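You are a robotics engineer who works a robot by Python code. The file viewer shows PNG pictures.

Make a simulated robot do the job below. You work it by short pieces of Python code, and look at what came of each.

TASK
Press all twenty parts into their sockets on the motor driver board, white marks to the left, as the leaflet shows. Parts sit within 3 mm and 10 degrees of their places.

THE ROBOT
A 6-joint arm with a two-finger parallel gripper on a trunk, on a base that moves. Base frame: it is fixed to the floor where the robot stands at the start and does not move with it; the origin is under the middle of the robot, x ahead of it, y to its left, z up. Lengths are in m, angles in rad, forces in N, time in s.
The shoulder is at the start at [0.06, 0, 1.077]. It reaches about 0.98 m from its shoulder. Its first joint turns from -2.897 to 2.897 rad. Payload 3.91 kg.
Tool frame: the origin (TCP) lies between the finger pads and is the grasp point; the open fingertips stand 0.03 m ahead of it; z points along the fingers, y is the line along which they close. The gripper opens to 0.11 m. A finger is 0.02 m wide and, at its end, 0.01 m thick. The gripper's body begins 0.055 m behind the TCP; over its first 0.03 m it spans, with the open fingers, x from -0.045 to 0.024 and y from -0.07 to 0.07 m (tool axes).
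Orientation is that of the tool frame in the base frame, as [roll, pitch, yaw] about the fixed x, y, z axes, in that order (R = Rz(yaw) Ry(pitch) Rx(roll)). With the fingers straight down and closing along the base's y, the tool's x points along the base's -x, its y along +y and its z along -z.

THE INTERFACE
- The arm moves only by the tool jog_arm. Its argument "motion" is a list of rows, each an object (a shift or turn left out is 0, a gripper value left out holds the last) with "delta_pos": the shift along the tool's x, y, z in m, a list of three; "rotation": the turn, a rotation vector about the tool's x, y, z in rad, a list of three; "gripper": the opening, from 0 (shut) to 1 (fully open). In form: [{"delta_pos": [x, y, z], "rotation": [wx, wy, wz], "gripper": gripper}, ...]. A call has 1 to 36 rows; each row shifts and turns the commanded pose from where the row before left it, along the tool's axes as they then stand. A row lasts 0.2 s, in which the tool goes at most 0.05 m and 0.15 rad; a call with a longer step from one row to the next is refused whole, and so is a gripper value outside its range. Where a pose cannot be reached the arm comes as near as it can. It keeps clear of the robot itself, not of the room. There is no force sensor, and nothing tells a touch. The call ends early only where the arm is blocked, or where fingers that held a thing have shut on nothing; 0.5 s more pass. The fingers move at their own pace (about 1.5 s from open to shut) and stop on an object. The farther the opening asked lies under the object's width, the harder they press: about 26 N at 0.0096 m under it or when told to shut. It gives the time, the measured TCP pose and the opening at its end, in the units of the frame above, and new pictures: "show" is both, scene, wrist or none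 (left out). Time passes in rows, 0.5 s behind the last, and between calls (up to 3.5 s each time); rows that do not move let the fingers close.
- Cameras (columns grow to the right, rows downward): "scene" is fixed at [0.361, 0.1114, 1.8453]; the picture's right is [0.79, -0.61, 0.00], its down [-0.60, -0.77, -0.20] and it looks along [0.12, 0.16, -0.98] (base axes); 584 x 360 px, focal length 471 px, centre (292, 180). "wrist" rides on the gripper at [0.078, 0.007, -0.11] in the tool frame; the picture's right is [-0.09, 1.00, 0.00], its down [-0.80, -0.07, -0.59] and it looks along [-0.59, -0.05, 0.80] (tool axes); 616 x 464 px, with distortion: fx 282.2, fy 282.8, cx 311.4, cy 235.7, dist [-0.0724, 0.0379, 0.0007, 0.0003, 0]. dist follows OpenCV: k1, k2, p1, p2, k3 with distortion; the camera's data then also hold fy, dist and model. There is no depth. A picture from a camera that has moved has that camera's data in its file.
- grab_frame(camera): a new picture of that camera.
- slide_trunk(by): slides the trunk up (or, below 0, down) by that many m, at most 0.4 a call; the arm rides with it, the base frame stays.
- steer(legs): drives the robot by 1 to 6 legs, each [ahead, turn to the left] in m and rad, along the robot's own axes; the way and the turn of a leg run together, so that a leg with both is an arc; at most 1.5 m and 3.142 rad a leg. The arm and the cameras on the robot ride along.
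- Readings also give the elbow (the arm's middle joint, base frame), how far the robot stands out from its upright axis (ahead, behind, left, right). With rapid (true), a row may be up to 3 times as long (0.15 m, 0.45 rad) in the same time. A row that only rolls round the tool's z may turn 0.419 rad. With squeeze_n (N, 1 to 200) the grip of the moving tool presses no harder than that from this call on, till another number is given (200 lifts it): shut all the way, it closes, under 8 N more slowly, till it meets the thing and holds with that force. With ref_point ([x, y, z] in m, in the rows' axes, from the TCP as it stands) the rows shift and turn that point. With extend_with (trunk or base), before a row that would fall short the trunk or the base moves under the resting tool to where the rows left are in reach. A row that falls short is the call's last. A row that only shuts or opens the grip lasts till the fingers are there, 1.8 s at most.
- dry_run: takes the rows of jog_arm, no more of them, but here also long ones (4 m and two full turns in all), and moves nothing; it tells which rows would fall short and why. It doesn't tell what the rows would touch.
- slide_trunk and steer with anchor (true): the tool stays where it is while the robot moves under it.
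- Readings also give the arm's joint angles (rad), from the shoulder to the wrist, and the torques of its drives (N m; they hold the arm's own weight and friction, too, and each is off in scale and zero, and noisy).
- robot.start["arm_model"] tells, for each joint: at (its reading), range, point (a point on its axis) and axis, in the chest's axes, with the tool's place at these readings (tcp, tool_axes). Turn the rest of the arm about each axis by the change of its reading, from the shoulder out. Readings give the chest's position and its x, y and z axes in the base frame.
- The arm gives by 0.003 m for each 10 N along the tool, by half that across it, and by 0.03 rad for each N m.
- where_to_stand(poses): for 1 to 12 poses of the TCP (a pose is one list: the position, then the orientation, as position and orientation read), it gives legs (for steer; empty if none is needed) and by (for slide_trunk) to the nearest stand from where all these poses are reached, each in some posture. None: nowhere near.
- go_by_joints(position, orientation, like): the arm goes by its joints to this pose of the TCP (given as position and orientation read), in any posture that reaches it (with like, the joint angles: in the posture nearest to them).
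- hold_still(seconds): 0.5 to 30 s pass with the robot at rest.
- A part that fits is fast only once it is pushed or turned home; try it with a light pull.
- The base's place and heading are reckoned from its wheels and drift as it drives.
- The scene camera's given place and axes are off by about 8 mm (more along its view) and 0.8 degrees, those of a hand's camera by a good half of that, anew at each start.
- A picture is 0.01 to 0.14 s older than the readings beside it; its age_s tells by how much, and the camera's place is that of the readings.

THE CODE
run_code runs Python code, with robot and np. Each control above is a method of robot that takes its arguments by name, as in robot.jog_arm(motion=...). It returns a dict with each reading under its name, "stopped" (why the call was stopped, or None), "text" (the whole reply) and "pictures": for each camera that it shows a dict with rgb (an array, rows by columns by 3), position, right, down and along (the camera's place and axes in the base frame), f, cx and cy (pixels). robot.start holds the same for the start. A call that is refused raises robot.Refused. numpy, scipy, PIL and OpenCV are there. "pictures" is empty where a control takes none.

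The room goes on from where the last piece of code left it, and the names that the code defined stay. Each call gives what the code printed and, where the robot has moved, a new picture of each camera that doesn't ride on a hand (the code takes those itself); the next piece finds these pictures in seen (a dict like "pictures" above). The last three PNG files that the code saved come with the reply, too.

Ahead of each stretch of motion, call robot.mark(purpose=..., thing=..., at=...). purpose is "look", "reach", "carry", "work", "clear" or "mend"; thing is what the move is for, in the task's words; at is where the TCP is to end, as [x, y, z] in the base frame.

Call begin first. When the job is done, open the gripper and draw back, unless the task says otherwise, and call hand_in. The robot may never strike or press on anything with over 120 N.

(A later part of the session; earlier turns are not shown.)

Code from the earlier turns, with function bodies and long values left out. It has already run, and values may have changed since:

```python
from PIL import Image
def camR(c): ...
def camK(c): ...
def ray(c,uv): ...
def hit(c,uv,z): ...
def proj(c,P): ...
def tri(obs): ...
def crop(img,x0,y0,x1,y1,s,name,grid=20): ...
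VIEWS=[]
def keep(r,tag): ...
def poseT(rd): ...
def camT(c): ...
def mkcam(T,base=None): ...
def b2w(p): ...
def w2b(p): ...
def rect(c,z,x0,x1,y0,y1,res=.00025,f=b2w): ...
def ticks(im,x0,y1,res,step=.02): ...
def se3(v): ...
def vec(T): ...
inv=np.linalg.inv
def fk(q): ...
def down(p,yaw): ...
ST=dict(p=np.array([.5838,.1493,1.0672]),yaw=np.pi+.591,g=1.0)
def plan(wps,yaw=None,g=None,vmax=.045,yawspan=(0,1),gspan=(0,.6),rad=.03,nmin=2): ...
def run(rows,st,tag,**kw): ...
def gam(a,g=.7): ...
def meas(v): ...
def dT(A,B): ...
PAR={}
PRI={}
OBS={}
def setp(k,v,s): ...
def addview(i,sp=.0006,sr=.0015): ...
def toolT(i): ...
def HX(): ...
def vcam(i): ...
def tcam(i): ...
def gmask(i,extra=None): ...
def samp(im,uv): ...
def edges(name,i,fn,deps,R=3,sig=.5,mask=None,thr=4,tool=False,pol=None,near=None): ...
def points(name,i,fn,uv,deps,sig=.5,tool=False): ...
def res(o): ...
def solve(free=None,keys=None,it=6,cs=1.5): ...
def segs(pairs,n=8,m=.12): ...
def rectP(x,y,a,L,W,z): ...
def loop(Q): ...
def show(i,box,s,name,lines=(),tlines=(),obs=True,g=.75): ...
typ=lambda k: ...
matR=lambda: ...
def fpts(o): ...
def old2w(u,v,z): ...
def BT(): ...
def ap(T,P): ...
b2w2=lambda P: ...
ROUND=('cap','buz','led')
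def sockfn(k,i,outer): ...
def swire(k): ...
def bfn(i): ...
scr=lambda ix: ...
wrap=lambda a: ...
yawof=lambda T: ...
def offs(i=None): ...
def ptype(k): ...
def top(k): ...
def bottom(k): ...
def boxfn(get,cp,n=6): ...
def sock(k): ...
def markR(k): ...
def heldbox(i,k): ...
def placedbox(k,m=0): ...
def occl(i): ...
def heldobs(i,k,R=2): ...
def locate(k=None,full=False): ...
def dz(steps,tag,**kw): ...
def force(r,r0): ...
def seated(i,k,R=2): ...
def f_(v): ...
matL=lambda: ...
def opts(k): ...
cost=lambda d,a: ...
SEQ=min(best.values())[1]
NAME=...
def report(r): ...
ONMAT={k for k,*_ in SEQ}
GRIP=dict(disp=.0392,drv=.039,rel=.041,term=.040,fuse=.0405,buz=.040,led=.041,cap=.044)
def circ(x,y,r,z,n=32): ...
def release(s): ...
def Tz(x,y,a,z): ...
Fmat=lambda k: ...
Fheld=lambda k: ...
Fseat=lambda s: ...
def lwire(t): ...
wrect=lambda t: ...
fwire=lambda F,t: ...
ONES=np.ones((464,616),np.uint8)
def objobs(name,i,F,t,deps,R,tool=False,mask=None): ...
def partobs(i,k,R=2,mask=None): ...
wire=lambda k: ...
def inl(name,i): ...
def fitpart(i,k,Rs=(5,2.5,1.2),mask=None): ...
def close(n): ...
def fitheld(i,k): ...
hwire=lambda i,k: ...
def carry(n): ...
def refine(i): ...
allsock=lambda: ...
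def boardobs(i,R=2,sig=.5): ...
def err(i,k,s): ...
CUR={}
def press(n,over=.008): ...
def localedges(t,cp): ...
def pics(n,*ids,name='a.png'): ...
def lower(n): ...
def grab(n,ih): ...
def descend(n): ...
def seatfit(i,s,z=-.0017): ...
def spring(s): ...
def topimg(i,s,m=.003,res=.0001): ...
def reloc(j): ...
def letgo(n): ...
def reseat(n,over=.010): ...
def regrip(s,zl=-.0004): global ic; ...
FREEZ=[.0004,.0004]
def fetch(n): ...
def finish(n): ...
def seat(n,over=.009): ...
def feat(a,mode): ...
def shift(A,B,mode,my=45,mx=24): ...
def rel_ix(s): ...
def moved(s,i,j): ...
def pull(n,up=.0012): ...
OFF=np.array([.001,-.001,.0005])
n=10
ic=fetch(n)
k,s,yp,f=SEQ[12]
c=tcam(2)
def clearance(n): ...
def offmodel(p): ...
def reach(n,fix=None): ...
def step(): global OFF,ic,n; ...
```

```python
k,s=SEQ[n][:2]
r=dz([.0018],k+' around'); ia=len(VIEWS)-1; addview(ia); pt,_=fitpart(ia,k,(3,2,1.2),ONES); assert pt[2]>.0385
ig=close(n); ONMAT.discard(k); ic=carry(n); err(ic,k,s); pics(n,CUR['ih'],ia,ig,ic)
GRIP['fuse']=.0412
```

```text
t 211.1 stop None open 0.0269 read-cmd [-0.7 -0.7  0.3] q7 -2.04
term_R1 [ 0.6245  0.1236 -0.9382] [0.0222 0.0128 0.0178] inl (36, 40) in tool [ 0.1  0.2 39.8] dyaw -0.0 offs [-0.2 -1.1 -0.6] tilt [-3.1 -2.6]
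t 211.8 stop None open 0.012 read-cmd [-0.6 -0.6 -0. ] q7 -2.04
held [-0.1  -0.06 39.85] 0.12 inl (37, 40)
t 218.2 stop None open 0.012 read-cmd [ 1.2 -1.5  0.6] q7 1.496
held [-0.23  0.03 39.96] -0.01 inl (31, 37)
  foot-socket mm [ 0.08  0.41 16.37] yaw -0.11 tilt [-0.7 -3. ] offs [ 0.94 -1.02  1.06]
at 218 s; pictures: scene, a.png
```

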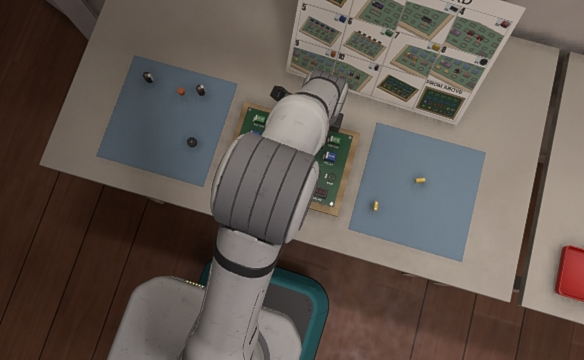

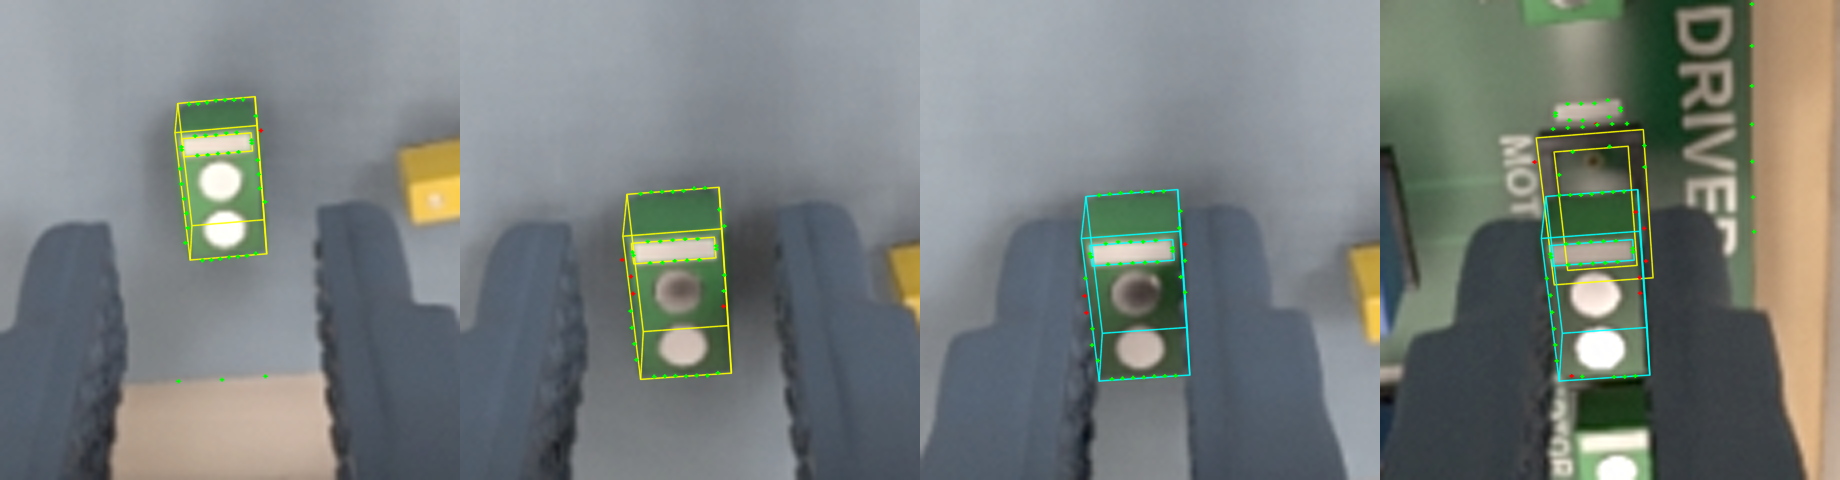

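```python
def descend(n):
    k,s,yp,f=SEQ[n]; t=typ(k); dp,dy=offs(); x,y,a=PAR['p'+k]; tgt=np.array([x,y,PAR['z0'][0]+GRIP[t]]); dp[2]=(dp[2]+offmodel([x,y])[2])/2-.0003
    da=0 if t in('buz','led') else (a-ST['yaw']+np.pi/2)%np.pi-np.pi/2+.006
    c=tgt-dp-ST['p']; L=np.linalg.norm(c[:2]); c[:2]*=1-min(.4,.0009/L)
    rows,st=plan([ST['p']+c],yaw=ST['yaw']+da,vmax=.014,yawspan=(0,.7))
    robot.mark(purpose='reach',thing=NAME[t],at=tgt.tolist()); r=run(rows,st,k+' around'); i=len(VIEWS)-1; addview(i)
    pt,da=fitpart(i,k,(3,2,1.2),ONES); good,al=inl('e'+k,i)
    assert r['stopped'] is None and abs(pt[0])<.003 and abs(pt[1])<(.0016 if t=='fuse' else .0025) and good>=20 and pt[2]>.0385,'check before closing'
    return i
step()
```

```text
foot-socket mm [ 0.08  0.41 16.37] yaw -0.11 tilt [-0.7 -3. ] offs [ 0.94 -1.02  1.06]
t 219.1 stop None open 0.012 read-cmd [-0.8 -1.   0.2] q7 1.496
  foot-socket mm [-0.28 -0.8   5.39] yaw -0.1 tilt [-1.3 -3.8] offs [ 0.   -1.31  0.45]
t 220.4 stop None open 0.0119 read-cmd [-0.2 -0.6  8.1] q7 1.494
  F [-0.2 -0.1 14. ]
  foot-socket mm [ 0.07 -0.08 -1.55] yaw -0.07 tilt [ 0.9 -2.4] offs [ 0.12 -1.38  7.9 ]
t 221.2 stop None open 0.0119 read-cmd [-0.2 -0.5 -0.5] q7 1.499
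  F [ 1.8 -0.6 -0.4]
  foot-socket mm [ 0.06 -0.05 -1.45] yaw -0.09 tilt [ 0.6 -4.6] offs [ 0.14 -1.33 -0.65]
HOLDS
t 222.0 stop None open 0.0208 read-cmd [-0.5 -1.   1.5] q7 1.501
term_4 hand sprang on release mm [-1.02 -0.04  1.8 ] pull N [ 2.2 -0.2 -1.3] seat before/after [ 0.21 -0.03 -0.01] [ 0.19 -0.48 -1.92]
term_4 moved mm (array([-0.06,  0.02]), 0.97) (array([0.04, 0.04]), 0.96)
clearance (np.float64(92.2), 'fuse2')
t 224.6 stop None open 0.0208 read-cmd [-1.5 -2.3  1. ] q7 0.668
fuse1 [ 0.707   0.0851 -0.5955] [0.0199 0.007  0.0191] inl (35, 35) in tool [-1.   0.9 76.2] dyaw 0.5 offs [-2.  -2.7  0.9] tilt [-1.4 -0.4]
t 225.8 stop None open 0.0208 read-cmd [-2.6 -1.8  0.4] q7 0.663
fuse1 [ 0.707   0.0851 -0.5964] [0.0199 0.0069 0.0191] inl (35, 35) in tool [-1.3 -0.6 40. ] dyaw -0.0 offs [-2.2 -1.4 -0.6] tilt [ 0.3 -1.2]
t 226.6 stop None open 0.0062 read-cmd [-1.6 -2.   0.3] q7 0.663
held [-1.46  0.04 40.17] 0.01 inl (26, 31)
t 229.9 stop None open 0.0062 read-cmd [-0.7 -1.4  0.5] q7 1.731
held [-1.47  0.07 40.13] -0.07 inl (28, 32)
  foot-socket mm [-1.43 -0.6  16.5 ] yaw -0.26 tilt [ 0.5 -2.3] offs [-0.26  0.03  1.02]
at 230 s; pictures: scene, c.png, a.png
```

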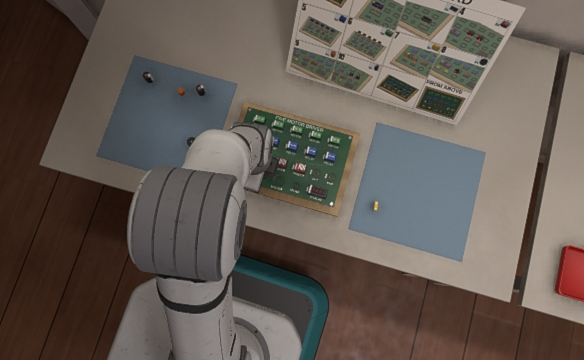

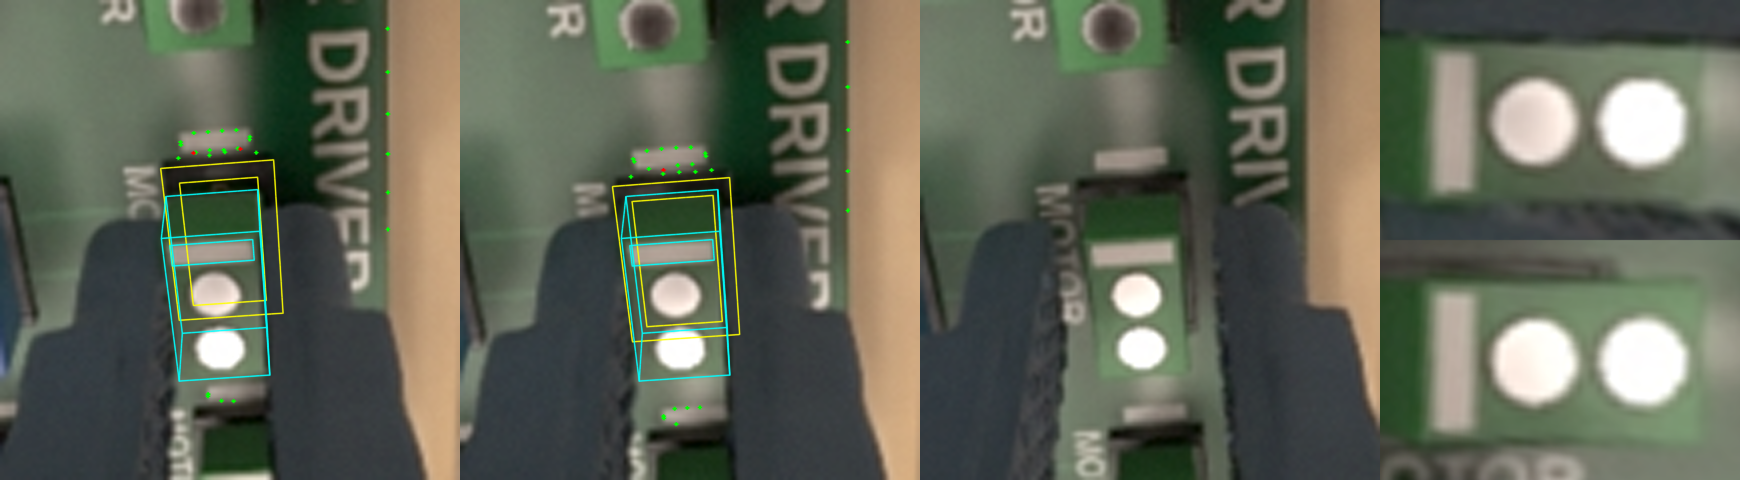

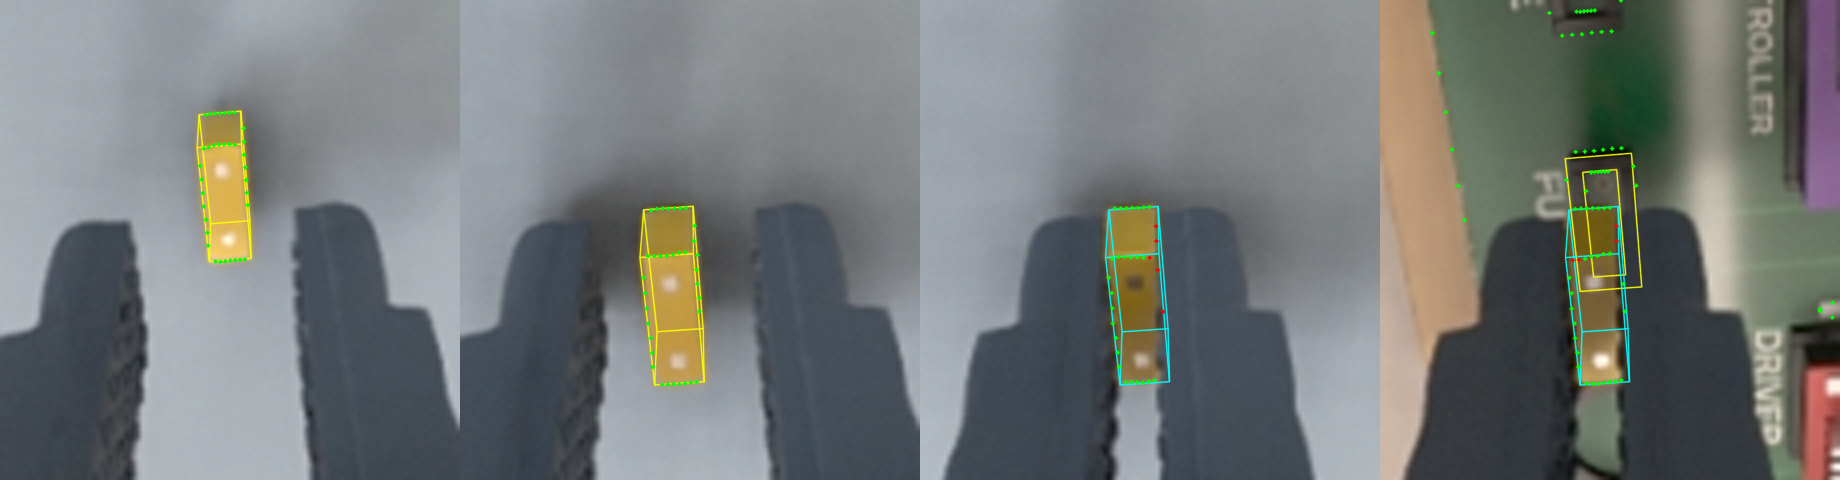

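```python
pull.__defaults__=(.001,)
step()
```

```text
foot-socket mm [-1.43 -0.6  16.5 ] yaw -0.26 tilt [ 0.5 -2.3] offs [-0.26  0.03  1.02]
t 230.7 stop None open 0.0062 read-cmd [ 0.1 -0.7  0.4] q7 1.73
  foot-socket mm [-0.3  -0.16  5.38] yaw -0.25 tilt [ 1.  -2.7] offs [-0.1  -0.09  0.4 ]
t 232.0 stop None open 0.0062 read-cmd [ 0.1 -0.6  9.6] q7 1.728
  F [ 0.3  1.9 12.7]
  foot-socket mm [ 0.18  0.37 -0.56] yaw -0.22 tilt [ 1.2 -1.6] offs [ 0.36 -0.07  8.84]
t 232.8 stop None open 0.0062 read-cmd [ 0.1 -0.6  0.3] q7 1.726
  F [ 0.8  1.4 -5.1]
  foot-socket mm [ 0.19  0.37 -0.52] yaw -0.22 tilt [-0.2 -2.1] offs [ 0.37 -0.07 -0.4 ]
HOLDS
t 233.6 stop None open 0.0147 read-cmd [ 0.8 -0.1  1.8] q7 1.724
fuse_2 hand sprang on release mm [-0.04  0.21  0.83] pull N [-0.   0.1 -3.3] seat before/after [0.67 0.26 1.22] [ 0.76  0.08 -0.96]
fuse_2 moved mm (array([ 0.06, -0.12]), 0.97) (array([ 0.14, -0.04]), 0.68)
clearance (np.float64(402.7), 'buz')
t 236.8 stop None open 0.0211 read-cmd [ 0.1 -1.5 -0.2] q7 2.536
fuse2 [ 0.5909  0.1022 -2.4083] [0.0199 0.0069 0.0191] inl (33, 35) in tool [-0.3  0.9 75. ] dyaw 0.3 offs [-1.  -1.2 -0.3] tilt [-3.  -2.4]
t 238.1 stop None open 0.0211 read-cmd [-1.  -1.5  2. ] q7 2.536
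fuse2 [ 0.5909  0.1022 -2.4083] [0.0199 0.0069 0.0191] inl (34, 34) in tool [-0.7  0.9 42.2] dyaw 0.2 offs [-0.9 -0.3  0.9] tilt [-1.9 -2.4]
t 238.9 stop None open 0.0057 read-cmd [-0.9 -1.4  1.7] q7 2.536
held [-1.12 -0.14 42.13] -0.04 inl (34, 35)
t 242.2 stop None open 0.0057 read-cmd [ 1.7  0.9 -0.3] q7 1.826
held [-1.08  0.07 42.06] -0.06 inl (30, 32)
  foot-socket mm [-0.44  0.85 15.32] yaw -0.28 tilt [-5.5 -4. ] offs [ 1.75  0.05 -0.28]
at 242 s; pictures: scene, c.png, a.png
```

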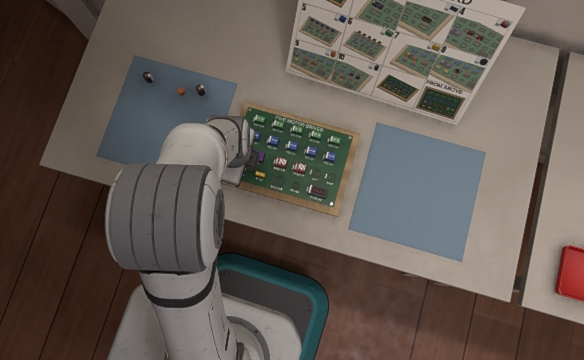

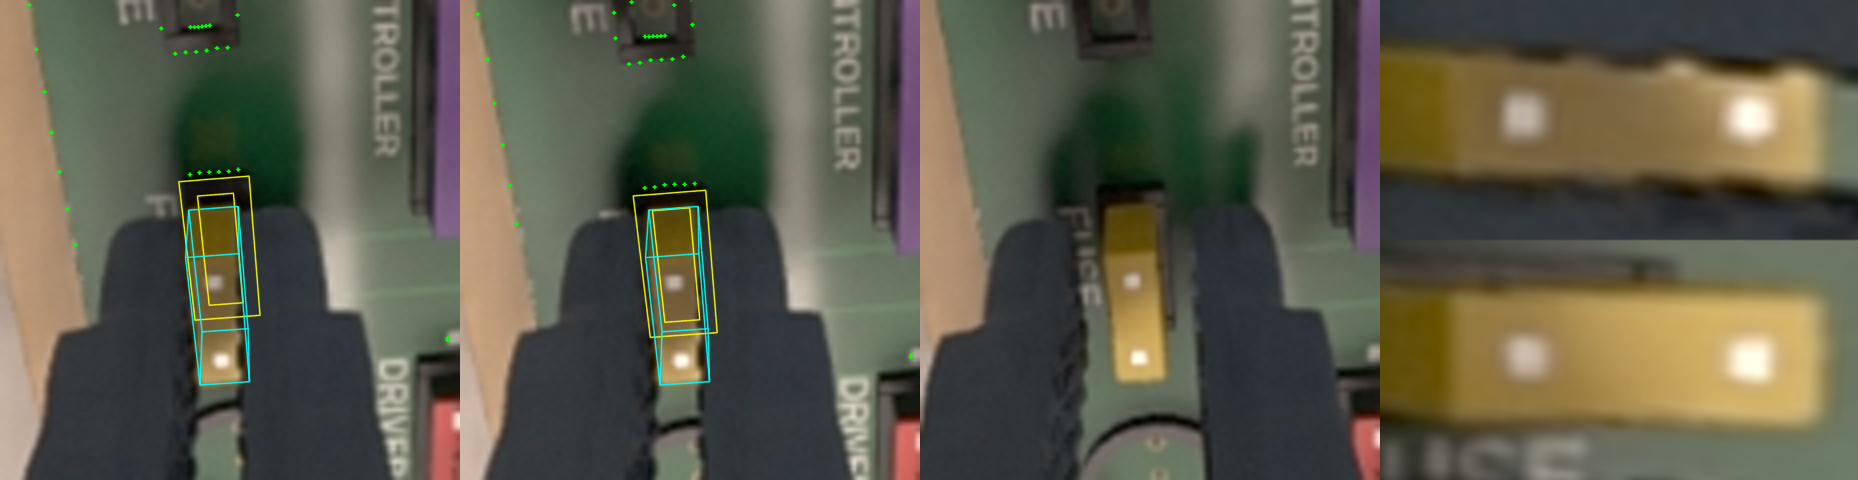

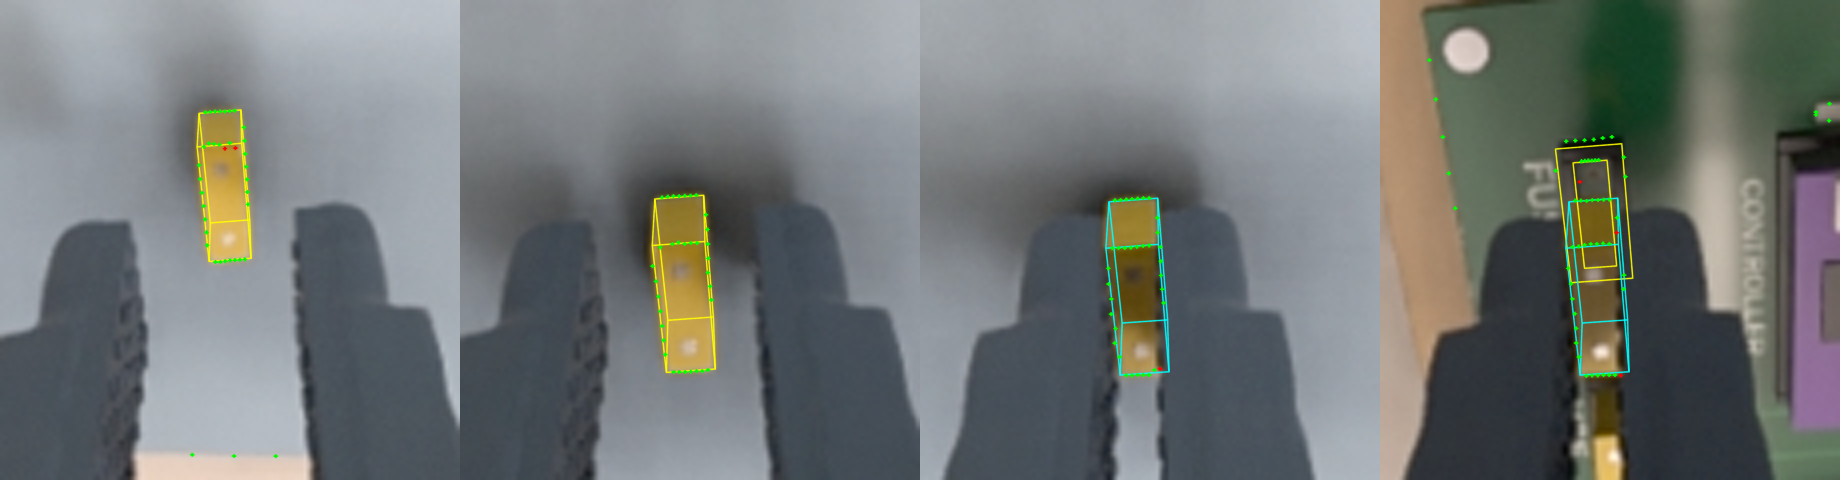

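```python
finish(n); assert CUR['mv']<.2
n=15; OFF=offmodel(sock('buz')); ih=reach(n); CUR['ih']=ih
_=show(ih,(0,0,616,300),3,'a.png',sum([wire(k) for k in ONMAT],[]))
def views_of(k):
    out=[]
    for q,v in enumerate(VIEWS):
        if 'v%d'%q in PAR and ('hover' in v['tag'] or 'around' in v['tag']) and v['cmd'][1,3]>.42:
            P=np.vstack([top(k),bottom(k)]); c=vcam(q)
            if ((P-c['position'])@c['along']).min()<.04: continue
            u=proj(c,P).round().astype(int)
            if (u>3).all() and (u<[612,400]).all() and gmask(q)[u[:,1],u[:,0]].all(): out.append(q)
    return out
print({k:[VIEWS[q]['tag'] for q in views_of(k)] for k in ONMAT})
def thumbs(k,qs,name,w=44,s=4):
    ims=[]
    for q in qs:
        u=proj(vcam(q),np.vstack([top(k),bottom(k)])).mean(0); x,y=int(np.clip(u[0],w,616-w)),int(np.clip(u[1],w,400)); ims.append(np.vstack([show(q,(x-w,y-w,x+w,y+w),s,None,wire(k)),show(q,(x-w,y-w,x+w,y+w),s,None,obs=False)]))
    Image.fromarray(np.hstack(ims)).save(name)
def multifit(k,Rs=(5,3,1.5)):
    qs=views_of(k)
    for R in Rs:
        for q in qs: partobs(q,k,R)
        sd=solve(['p'+k,typ(k)],it=4)
    print(k,PAR['p'+k],PAR[typ(k)],sd[typ(k)],[inl('e'+k,q) for q in qs]); PAR[typ(k)][1]=PRI[typ(k)][0][1]=PAR[typ(k)][0]; return qs
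qs=multifit('buz'); thumbs('buz',qs[-5:],'b.png')
```

```text
foot-socket mm [-0.44  0.85 15.32] yaw -0.28 tilt [-5.5 -4. ] offs [ 1.75  0.05 -0.28]
t 243.0 stop None open 0.0057 read-cmd [ 0.7  0.2 -0. ] q7 1.829
  foot-socket mm [-1.1  -0.09  6.59] yaw -0.33 tilt [-3.4 -2.5] offs [0.86 0.57 0.31]
t 244.2 stop None open 0.0057 read-cmd [0.5 0.7 7.6] q7 1.838
  F [ 2.7  0.3 15.7]
  foot-socket mm [ 0.43  0.38 -1.56] yaw -0.36 tilt [ 1.3 -3.3] offs [1.5  0.28 7.75]
t 245.1 stop None open 0.0057 read-cmd [ 0.5  0.7 -0.7] q7 1.836
  F [ 2.2  2.2 -4.5]
  foot-socket mm [ 0.46  0.35 -1.54] yaw -0.35 tilt [ 0.2 -4.3] offs [ 1.51  0.25 -0.55]
HOLDS
t 246.0 stop None open 0.0147 read-cmd [ 0.3 -0.3  1.4] q7 1.829
fuse_1 hand sprang on release mm [-0.58 -0.8   1.64] pull N [ 2.   2.  -3.8] seat before/after [0.71 0.34 0.31] [ 0.68  0.24 -2.03]
fuse_1 moved mm (array([-0.24, -0.04]), 0.94) (array([-0.02,  0.06]), 0.66)
t 247.8 stop None open 0.0371 read-cmd [ 1.6 -1.2  1.4] q7 2.093
{'buz': ['disp hover', 'disp around', 'buz hover'], 'cap1': [], 'led': ['rel_L1 hover', 'rel_L1 around', 'buz hover'], 'cap2': ['rel_L1 hover', 'rel_L1 around', 'rel_L2 hover', 'rel_L2 around', 'buz hover']}
buz [ 0.3558  0.475  -0.7147] [0.022 0.023 0.016] [0.0006 0.002  0.0001] [(40, 51), (38, 50), (30, 46)]
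at 248 s; pictures: scene, c.png, a.png, b.png
```

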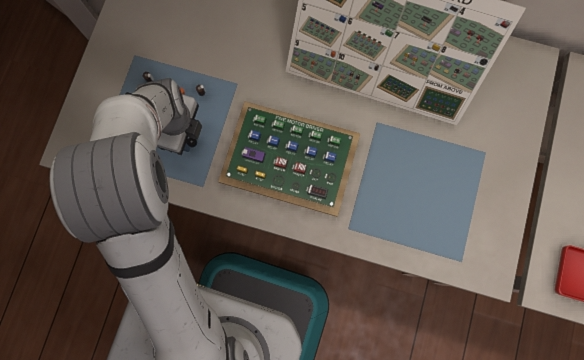

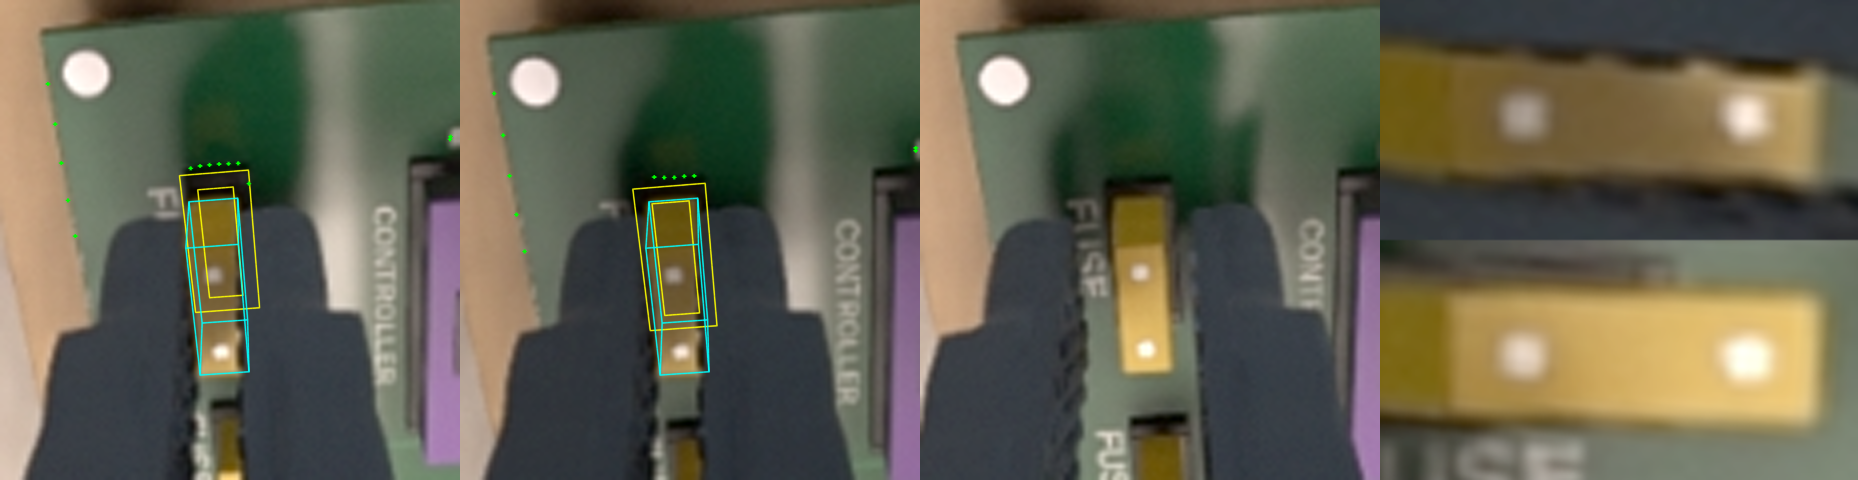

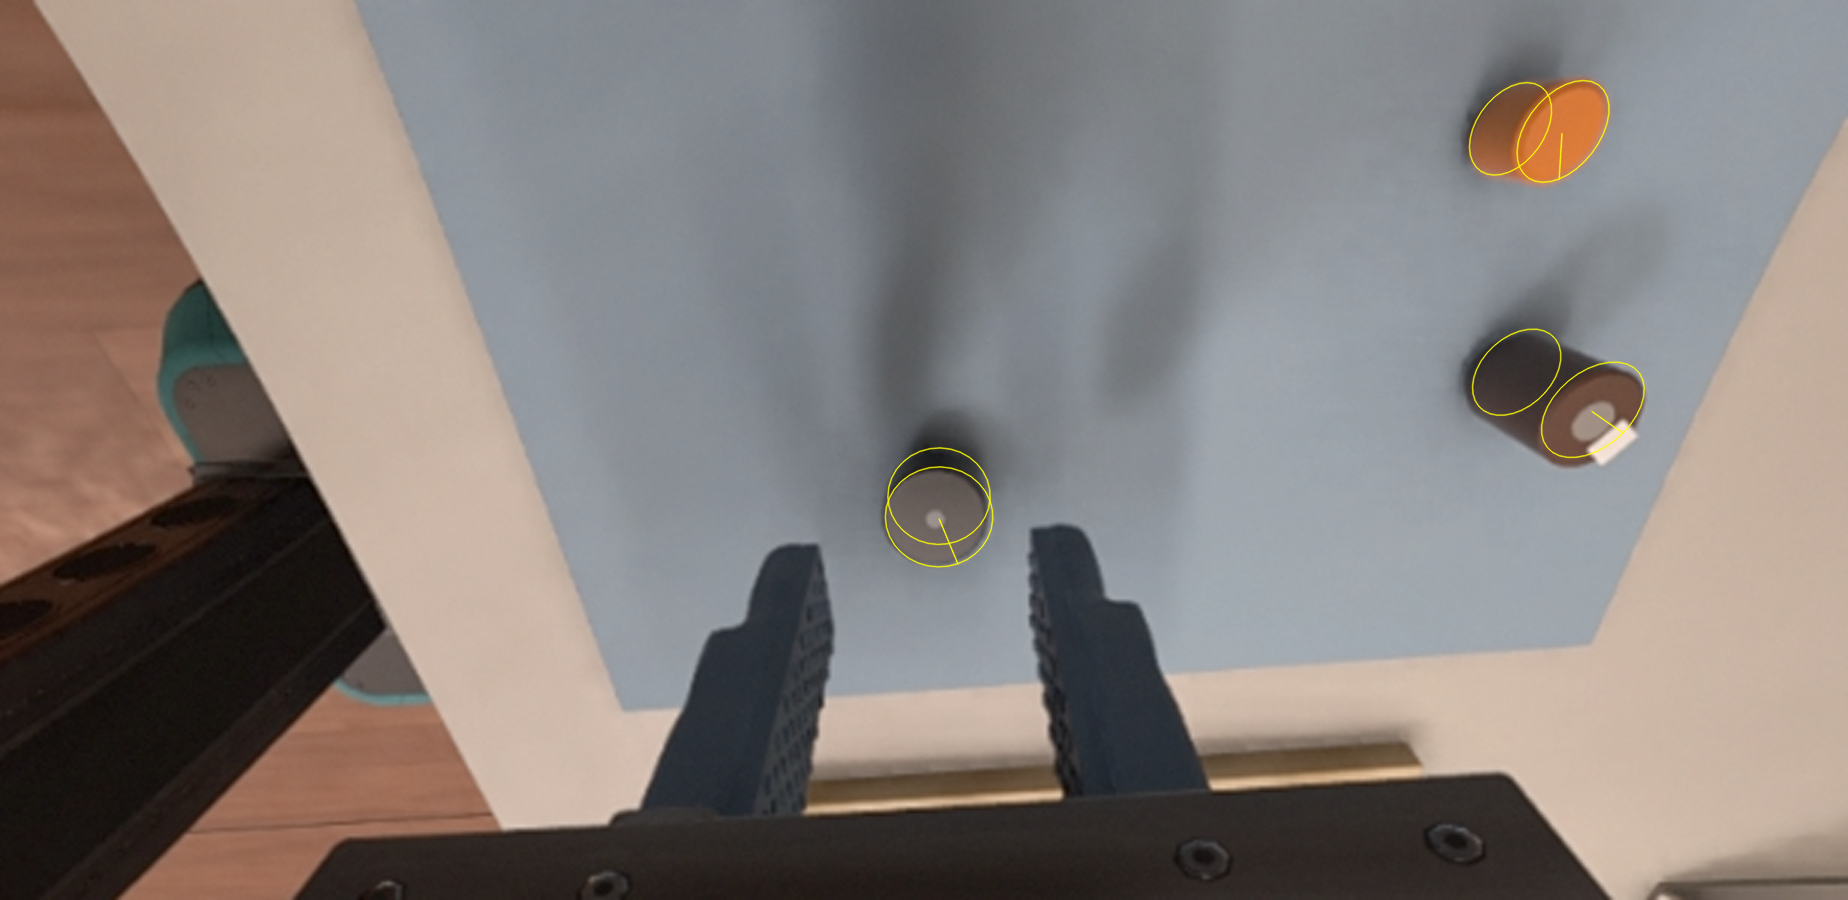

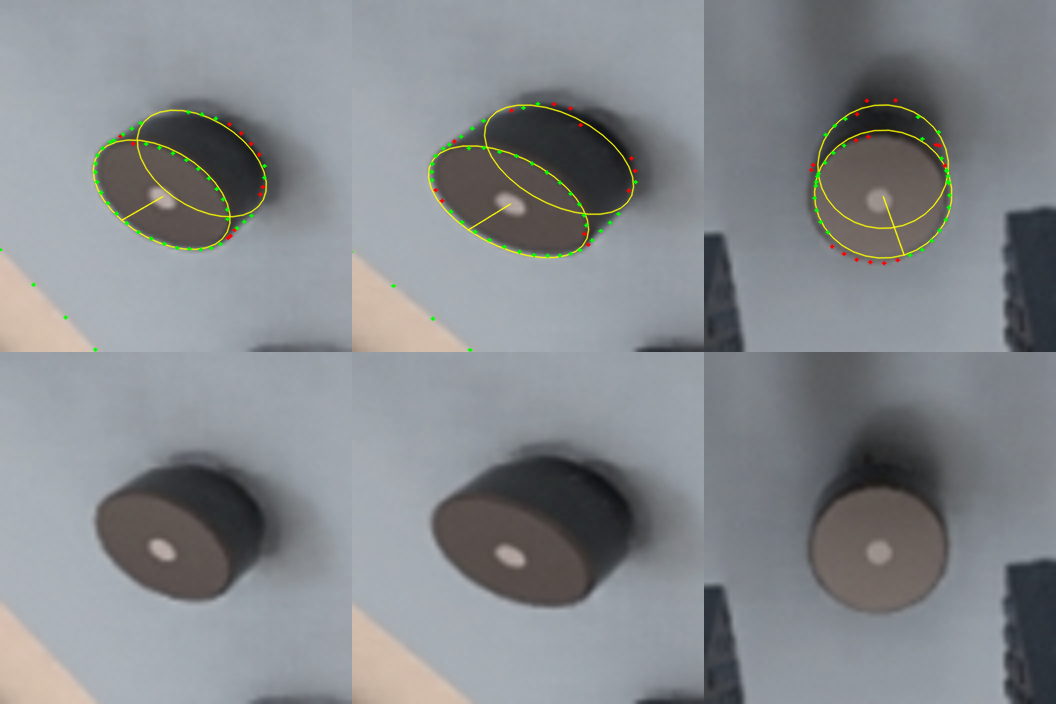

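```python
def leftsolve():
    qs=[q for q,v in enumerate(VIEWS) if 'v%d'%q in PAR and ('hover' in v['tag'] or 'around' in v['tag']) and v['cmd'][1,3]>.42]
    keys=[kk for kk,o in OBS.items() if kk[1] in qs and not o['tool']]
    free=sorted({d for kk in keys for d in OBS[kk]['deps']}-{'X','z0','pin','rel','term','disp','wrel','wterm','wdisp'}); solve(free,keys,it=4)
for R in(4,2): edges('matL',ih,matL,['matL','z0'],R,.7); leftsolve()
multifit('buz',(2,1.2)); q1=multifit('led'); q2=multifit('cap2'); leftsolve(); q1=multifit('led',(1.5,)); q2=multifit('cap2',(1.5,)); multifit('buz',(1.2,))
thumbs('cap2',q2[-5:],'b.png',44,4)
for t_ in ROUND: PRI[t_]=(PAR[t_].copy(),np.array([.0001,.0001,.0002]))
fitpart(ih,'buz',(2,1.2)); ic=grab(n,ih)
```

```text
buz [ 0.3556  0.4753 -0.7107] [0.022  0.022  0.0159] [0.0005 0.002  0.0001] [(39, 50), (39, 45), (35, 46)]
led [ 0.4084  0.5882 -0.6619] [0.0138 0.0135 0.0187] [0.0001 0.002  0.0001] [(51, 53), (51, 53), (49, 53)]
cap2 [0.445  0.5599 0.0715] [0.0178 0.0175 0.0321] [0.     0.002  0.0001] [(39, 51), (26, 47), (39, 46), (42, 46), (32, 50)]
led [ 0.4087  0.5882 -0.6691] [0.0139 0.0138 0.0184] [0.0001 0.002  0.0001] [(52, 53), (52, 53), (52, 53)]
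cap2 [0.4451 0.56   0.0639] [0.0179 0.0178 0.0317] [0.     0.002  0.0001] [(38, 47), (41, 45), (42, 46), (43, 46), (39, 45)]
buz [ 0.3557  0.4751 -0.6286] [0.0221 0.022  0.0156] [0.0006 0.002  0.0001] [(40, 49), (39, 45), (38, 49)]
buz [ 0.3558  0.4751 -0.5992] [0.0221 0.0221 0.0156] inl (41, 49) in tool [ 0.8  1.4 73.3] dyaw 20.6 offs [ 1.1 -0.7  0.4] tilt [ 1.9 -3.7]
t 249.1 stop None open 0.0371 read-cmd [ 1.4  0.7 -0.3] q7 2.094
buz [ 0.3558  0.475  -0.6229] [0.0221 0.0221 0.0156] inl (44, 51) in tool [-1.1 -0.3 39.5] dyaw 19.2 offs [ 1.1  0.9 -0.6] tilt [ 2.  -2.2]
t 249.9 stop None open 0.0212 read-cmd [ 1.3  0.5 -0.3] q7 2.094
held [-1.04 -0.22 39.48] 0.0 inl (36, 49)
t 252.3 stop None open 0.0212 read-cmd [ 1.3 -2.4  0.1] q7 1.616
held [-1.34 -0.04 39.73] 0.0 inl (39, 51)
  foot-socket mm [ 0.66 -0.02 15.61] yaw -0.37 tilt [ 1.5 -3.4] offs [ 0.87 -1.24  0.31]
at 252 s; pictures: scene, b.png, a.png
```

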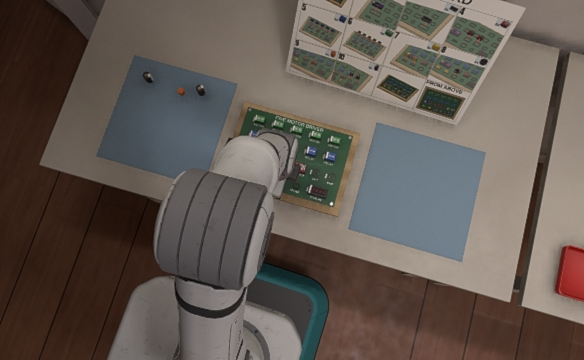

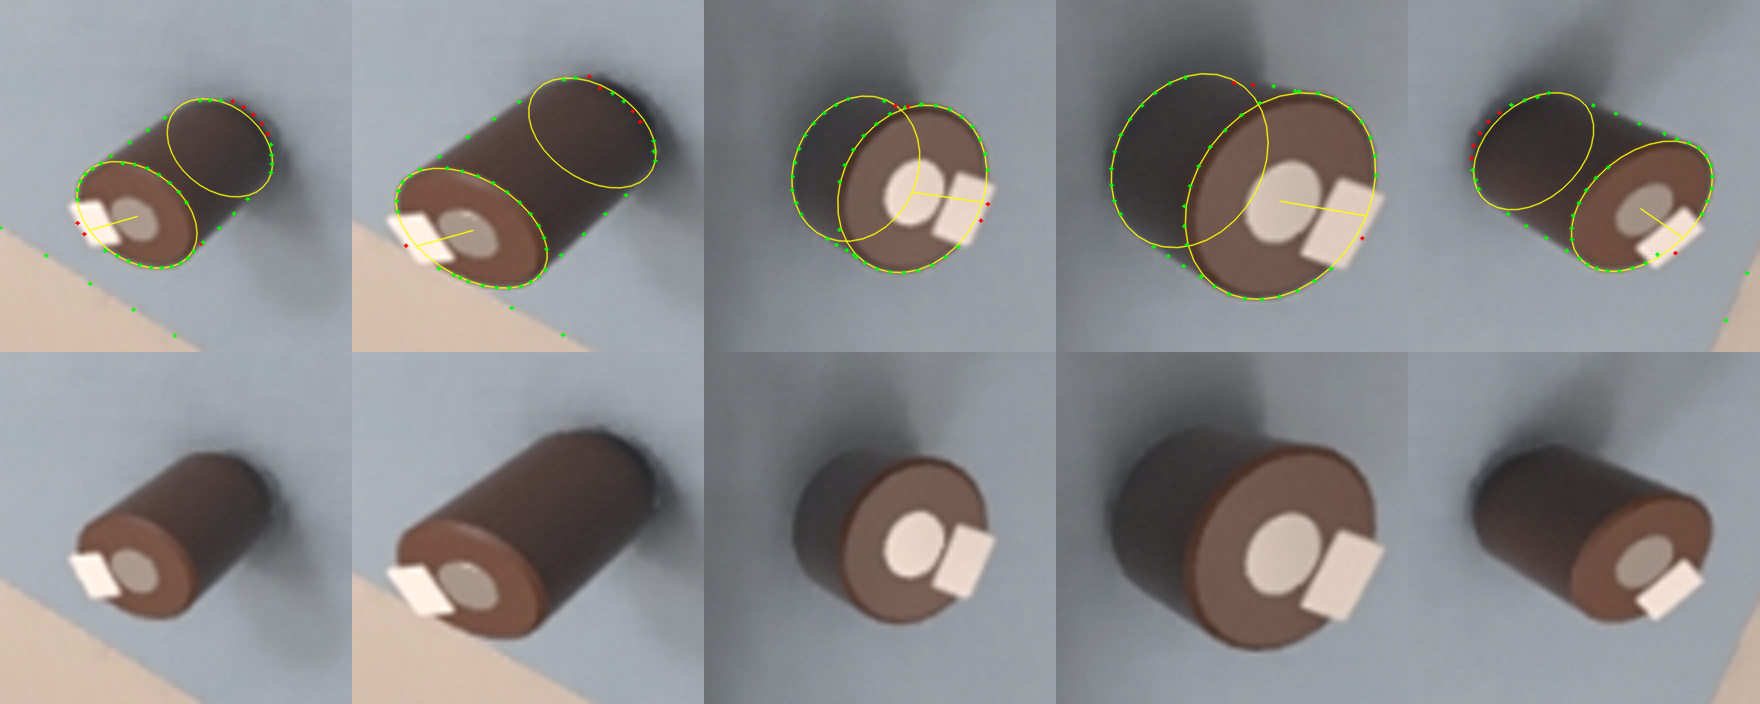

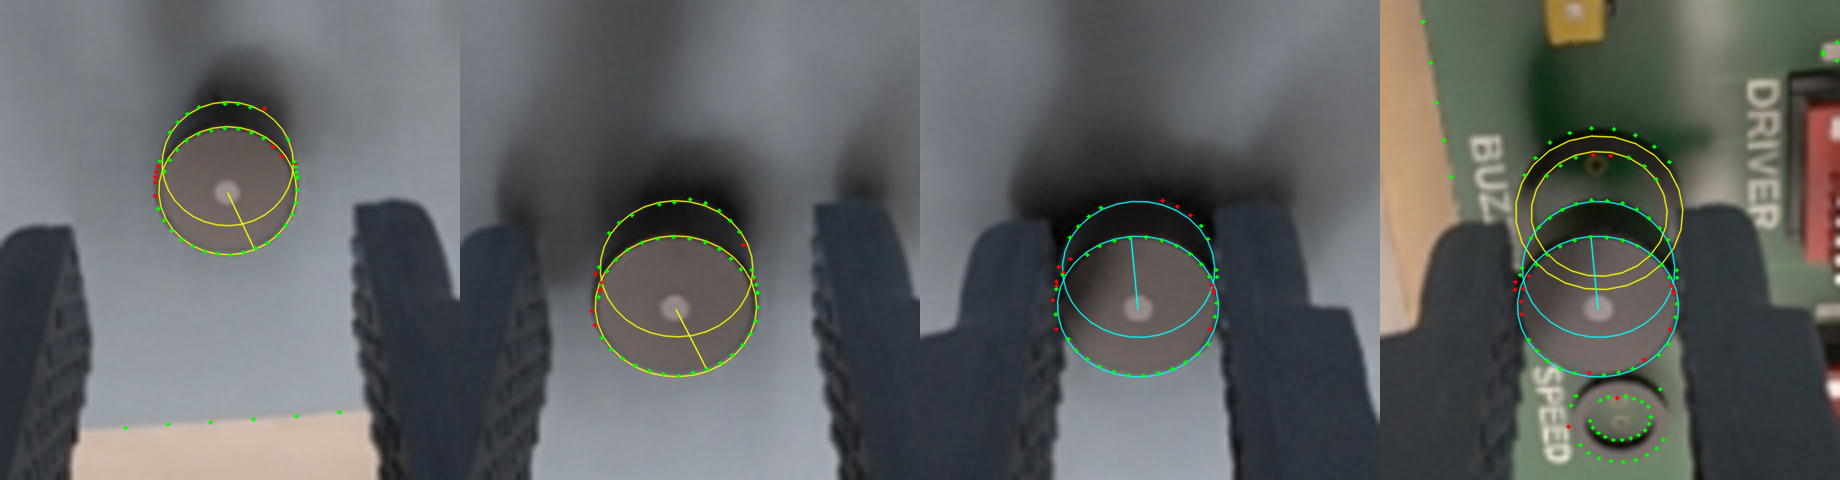

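```python
def fetch(n):
    k,s=SEQ[n][:2]; print('clearance',clearance(n)); assert clearance(n)[0]>2 and ST['g']>0; CUR['ok']=False
    ih=reach(n); CUR['ih']=ih; pt,da=fitpart(ih,k,(4,2.5,1.2)); g_,a_=inl('e'+k,ih)
    if not(np.abs(pt[:2]).max()<.005 and (abs(da)<.15 or k=='led') and g_>=.7*a_ and g_>=24):
        show(ih,(0,0,616,300),3,'a.png',sum([wire(k) for k in ONMAT],[])); raise RuntimeError('look first')
    return grab(n,ih)
step()
```

```text
foot-socket mm [ 0.66 -0.02 15.61] yaw -0.37 tilt [ 1.5 -3.4] offs [ 0.87 -1.24  0.31]
t 253.0 stop None open 0.0212 read-cmd [-0.4 -0.1 -0.1] q7 1.613
  foot-socket mm [-0.51  0.54  5.93] yaw 0.13 tilt [ 2.1 -2.4] offs [ 0.87 -0.34  0.24]
t 254.3 stop None open 0.0212 read-cmd [ 0.7 -0.9  7.9] q7 1.614
  F [ 0.8 -0.5 16.2]
  foot-socket mm [-0.08  0.21 -1.33] yaw 0.12 tilt [ 3.9 -0.9] offs [ 0.94 -0.32  7.91]
t 255.2 stop None open 0.0212 read-cmd [ 0.7 -0.9 -0.8] q7 1.623
  F [ 3.3 -0.  -5.5]
  foot-socket mm [-0.09  0.13 -1.98] yaw 0.1 tilt [ 3.6 -3. ] offs [ 0.88 -0.33 -1.  ]
CAME FREE
Traceback (most recent call last):
  File "code70", line 8, in <module>
    step()
    ~~~~^^
  File "code64", line 20, in step
    finish(n); assert CUR['mv']<.2,'moved on release'
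    ~~~~~~^^^
  File "code54", line 17, in finish
    if not CUR['ok']: pics(n,*ids,name='c.png'); raise RuntimeError('came free')
                                                 ^^^^^^^^^^^^^^^^^^^^^^^^^^^^^^^
RuntimeError: came free
at 255 s; pictures: scene, c.png
```

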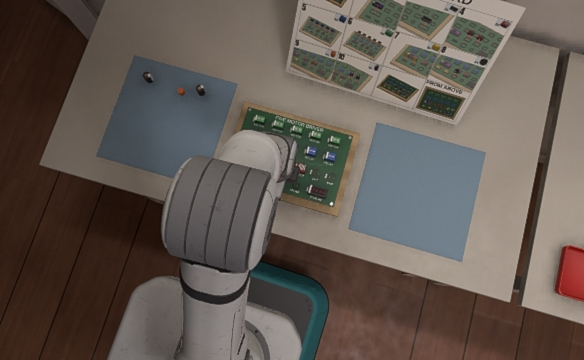

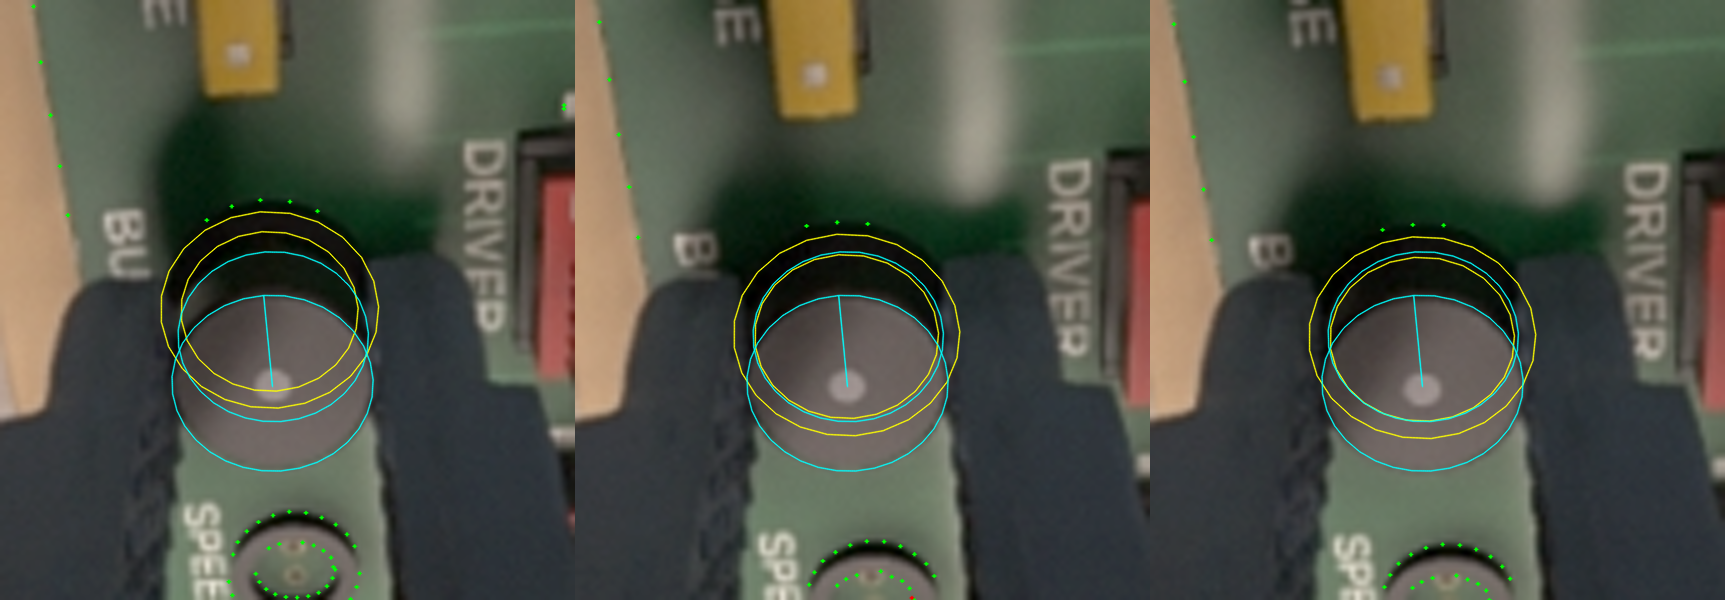

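```python
k,s=SEQ[n][:2]; iq=len(VIEWS)-1; e0,_=err(iq,k,s); print(seatfit(CUR['ip'],s),seatfit(iq,s))
r=dz([-.0006],k+' ease'); i=locate(k); e1,_=err(i,k,s); print(force(r,CUR['r0'])); CUR['ok']=np.linalg.norm(e1-e0)<.00015; print(CUR['ok'])
if CUR['ok']: letgo(n); FREEZ.append(offs()[0][2])
```

```text
foot-socket mm [-0.09  0.13 -1.98] yaw 0.1 tilt [ 3.6 -3. ] offs [ 0.88 -0.33 -1.  ]
[ 0.32  0.14 -0.01] [ 0.25  0.14 -0.  ]
t 255.5 stop None open 0.0212 read-cmd [ 0.7 -0.9 -0.2] q7 1.618
  foot-socket mm [-0.09  0.16 -1.97] yaw 0.11 tilt [ 3.4 -2.4] offs [ 0.9  -0.32 -0.4 ]
[ 0.7 -1.5 -3. ]
True
t 256.3 stop None open 0.0303 read-cmd [1.2 0.2 1.1] q7 1.613
buz hand sprang on release mm [-0.02  0.12  1.99] pull N [ 0.1 -1.4 -3.2] seat before/after [ 0.24  0.16 -0.02] [0.32 0.25 0.  ]
buz moved mm (array([-0.04, -0.06]), 0.82) (array([-0.04,  0.02]), 0.85)
at 256 s; pictures: scene, c.png
```

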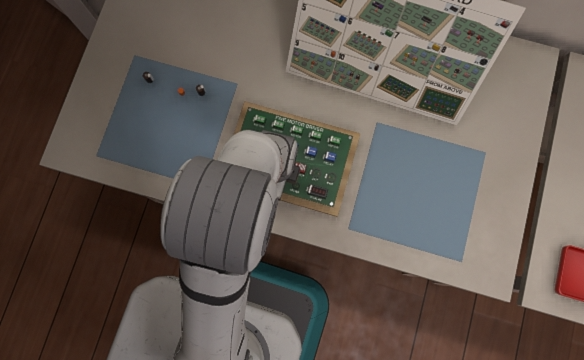

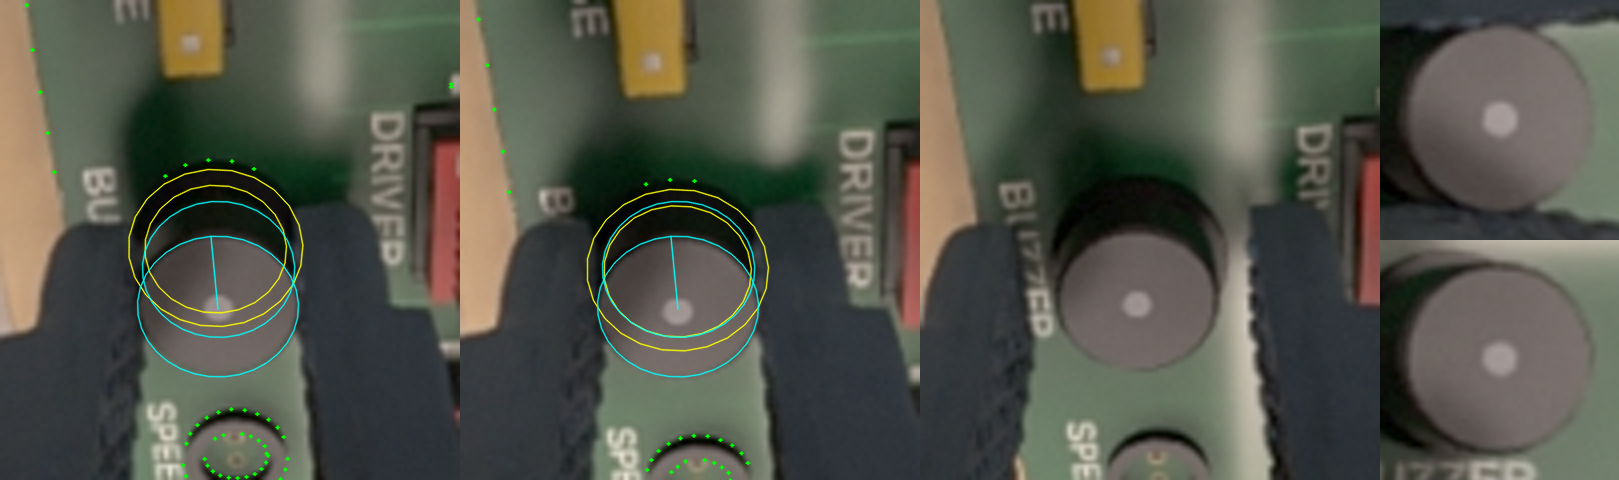

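```python
seat.__defaults__=(.007,)
def pull(n,up=.001):
    k,s,yp,f=SEQ[n]; oz=np.mean(FREEZ[-5:]); D=offs(CUR['ip'])[0][2]-(oz-up)
    r=dz([D*.42,D*.33,D*.17,D*.08],k+' pull'); F=force(r,CUR['r0']); print('  F',F); i=locate(k); e,ea=err(i,k,s)
    d=e-CUR['ep']; d[2]=max(d[2],0); ok=np.linalg.norm(d)<.00017; print('HOLDS' if ok else 'CAME FREE'); CUR['ok']=ok; return i
n=16; OFF=offmodel(sock('led')); ic=fetch(n)
```

```text
clearance (np.float64(20.8), 'cap2')
t 259.4 stop None open 0.0274 read-cmd [ 1.6 -0.2 -1.1] q7 2.089
led [ 0.4086  0.5882 -0.8068] [0.0139 0.0139 0.0186] inl (44, 45) in tool [ 1.   0.2 74.2] dyaw 8.6 offs [ 2.6  0.2 -1.3] tilt [-2.1 -3.2]
t 260.6 stop None open 0.0274 read-cmd [ 1.1  0.6 -0.1] q7 2.091
led [ 0.4086  0.5882 -0.8218] [0.0139 0.0139 0.0186] inl (48, 48) in tool [-0.5 -0.3 40.9] dyaw 7.8 offs [ 2.4  1.  -1.2] tilt [-1.6 -3.6]
t 261.4 stop None open 0.0126 read-cmd [1.6 1.  0.7] q7 2.091
held [-0.13 -0.04 40.82] -0.0 inl (37, 39)
t 264.7 stop None open 0.0126 read-cmd [ 0.8 -2.5 -0.1] q7 1.506
held [-0.06 -0.02 40.75] 0.0 inl (32, 41)
  foot-socket mm [-0.2  -0.75 16.44] yaw -0.42 tilt [-0.2 -2.4] offs [-0.39 -1.13  0.86]
at 265 s; pictures: scene, a.png
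```

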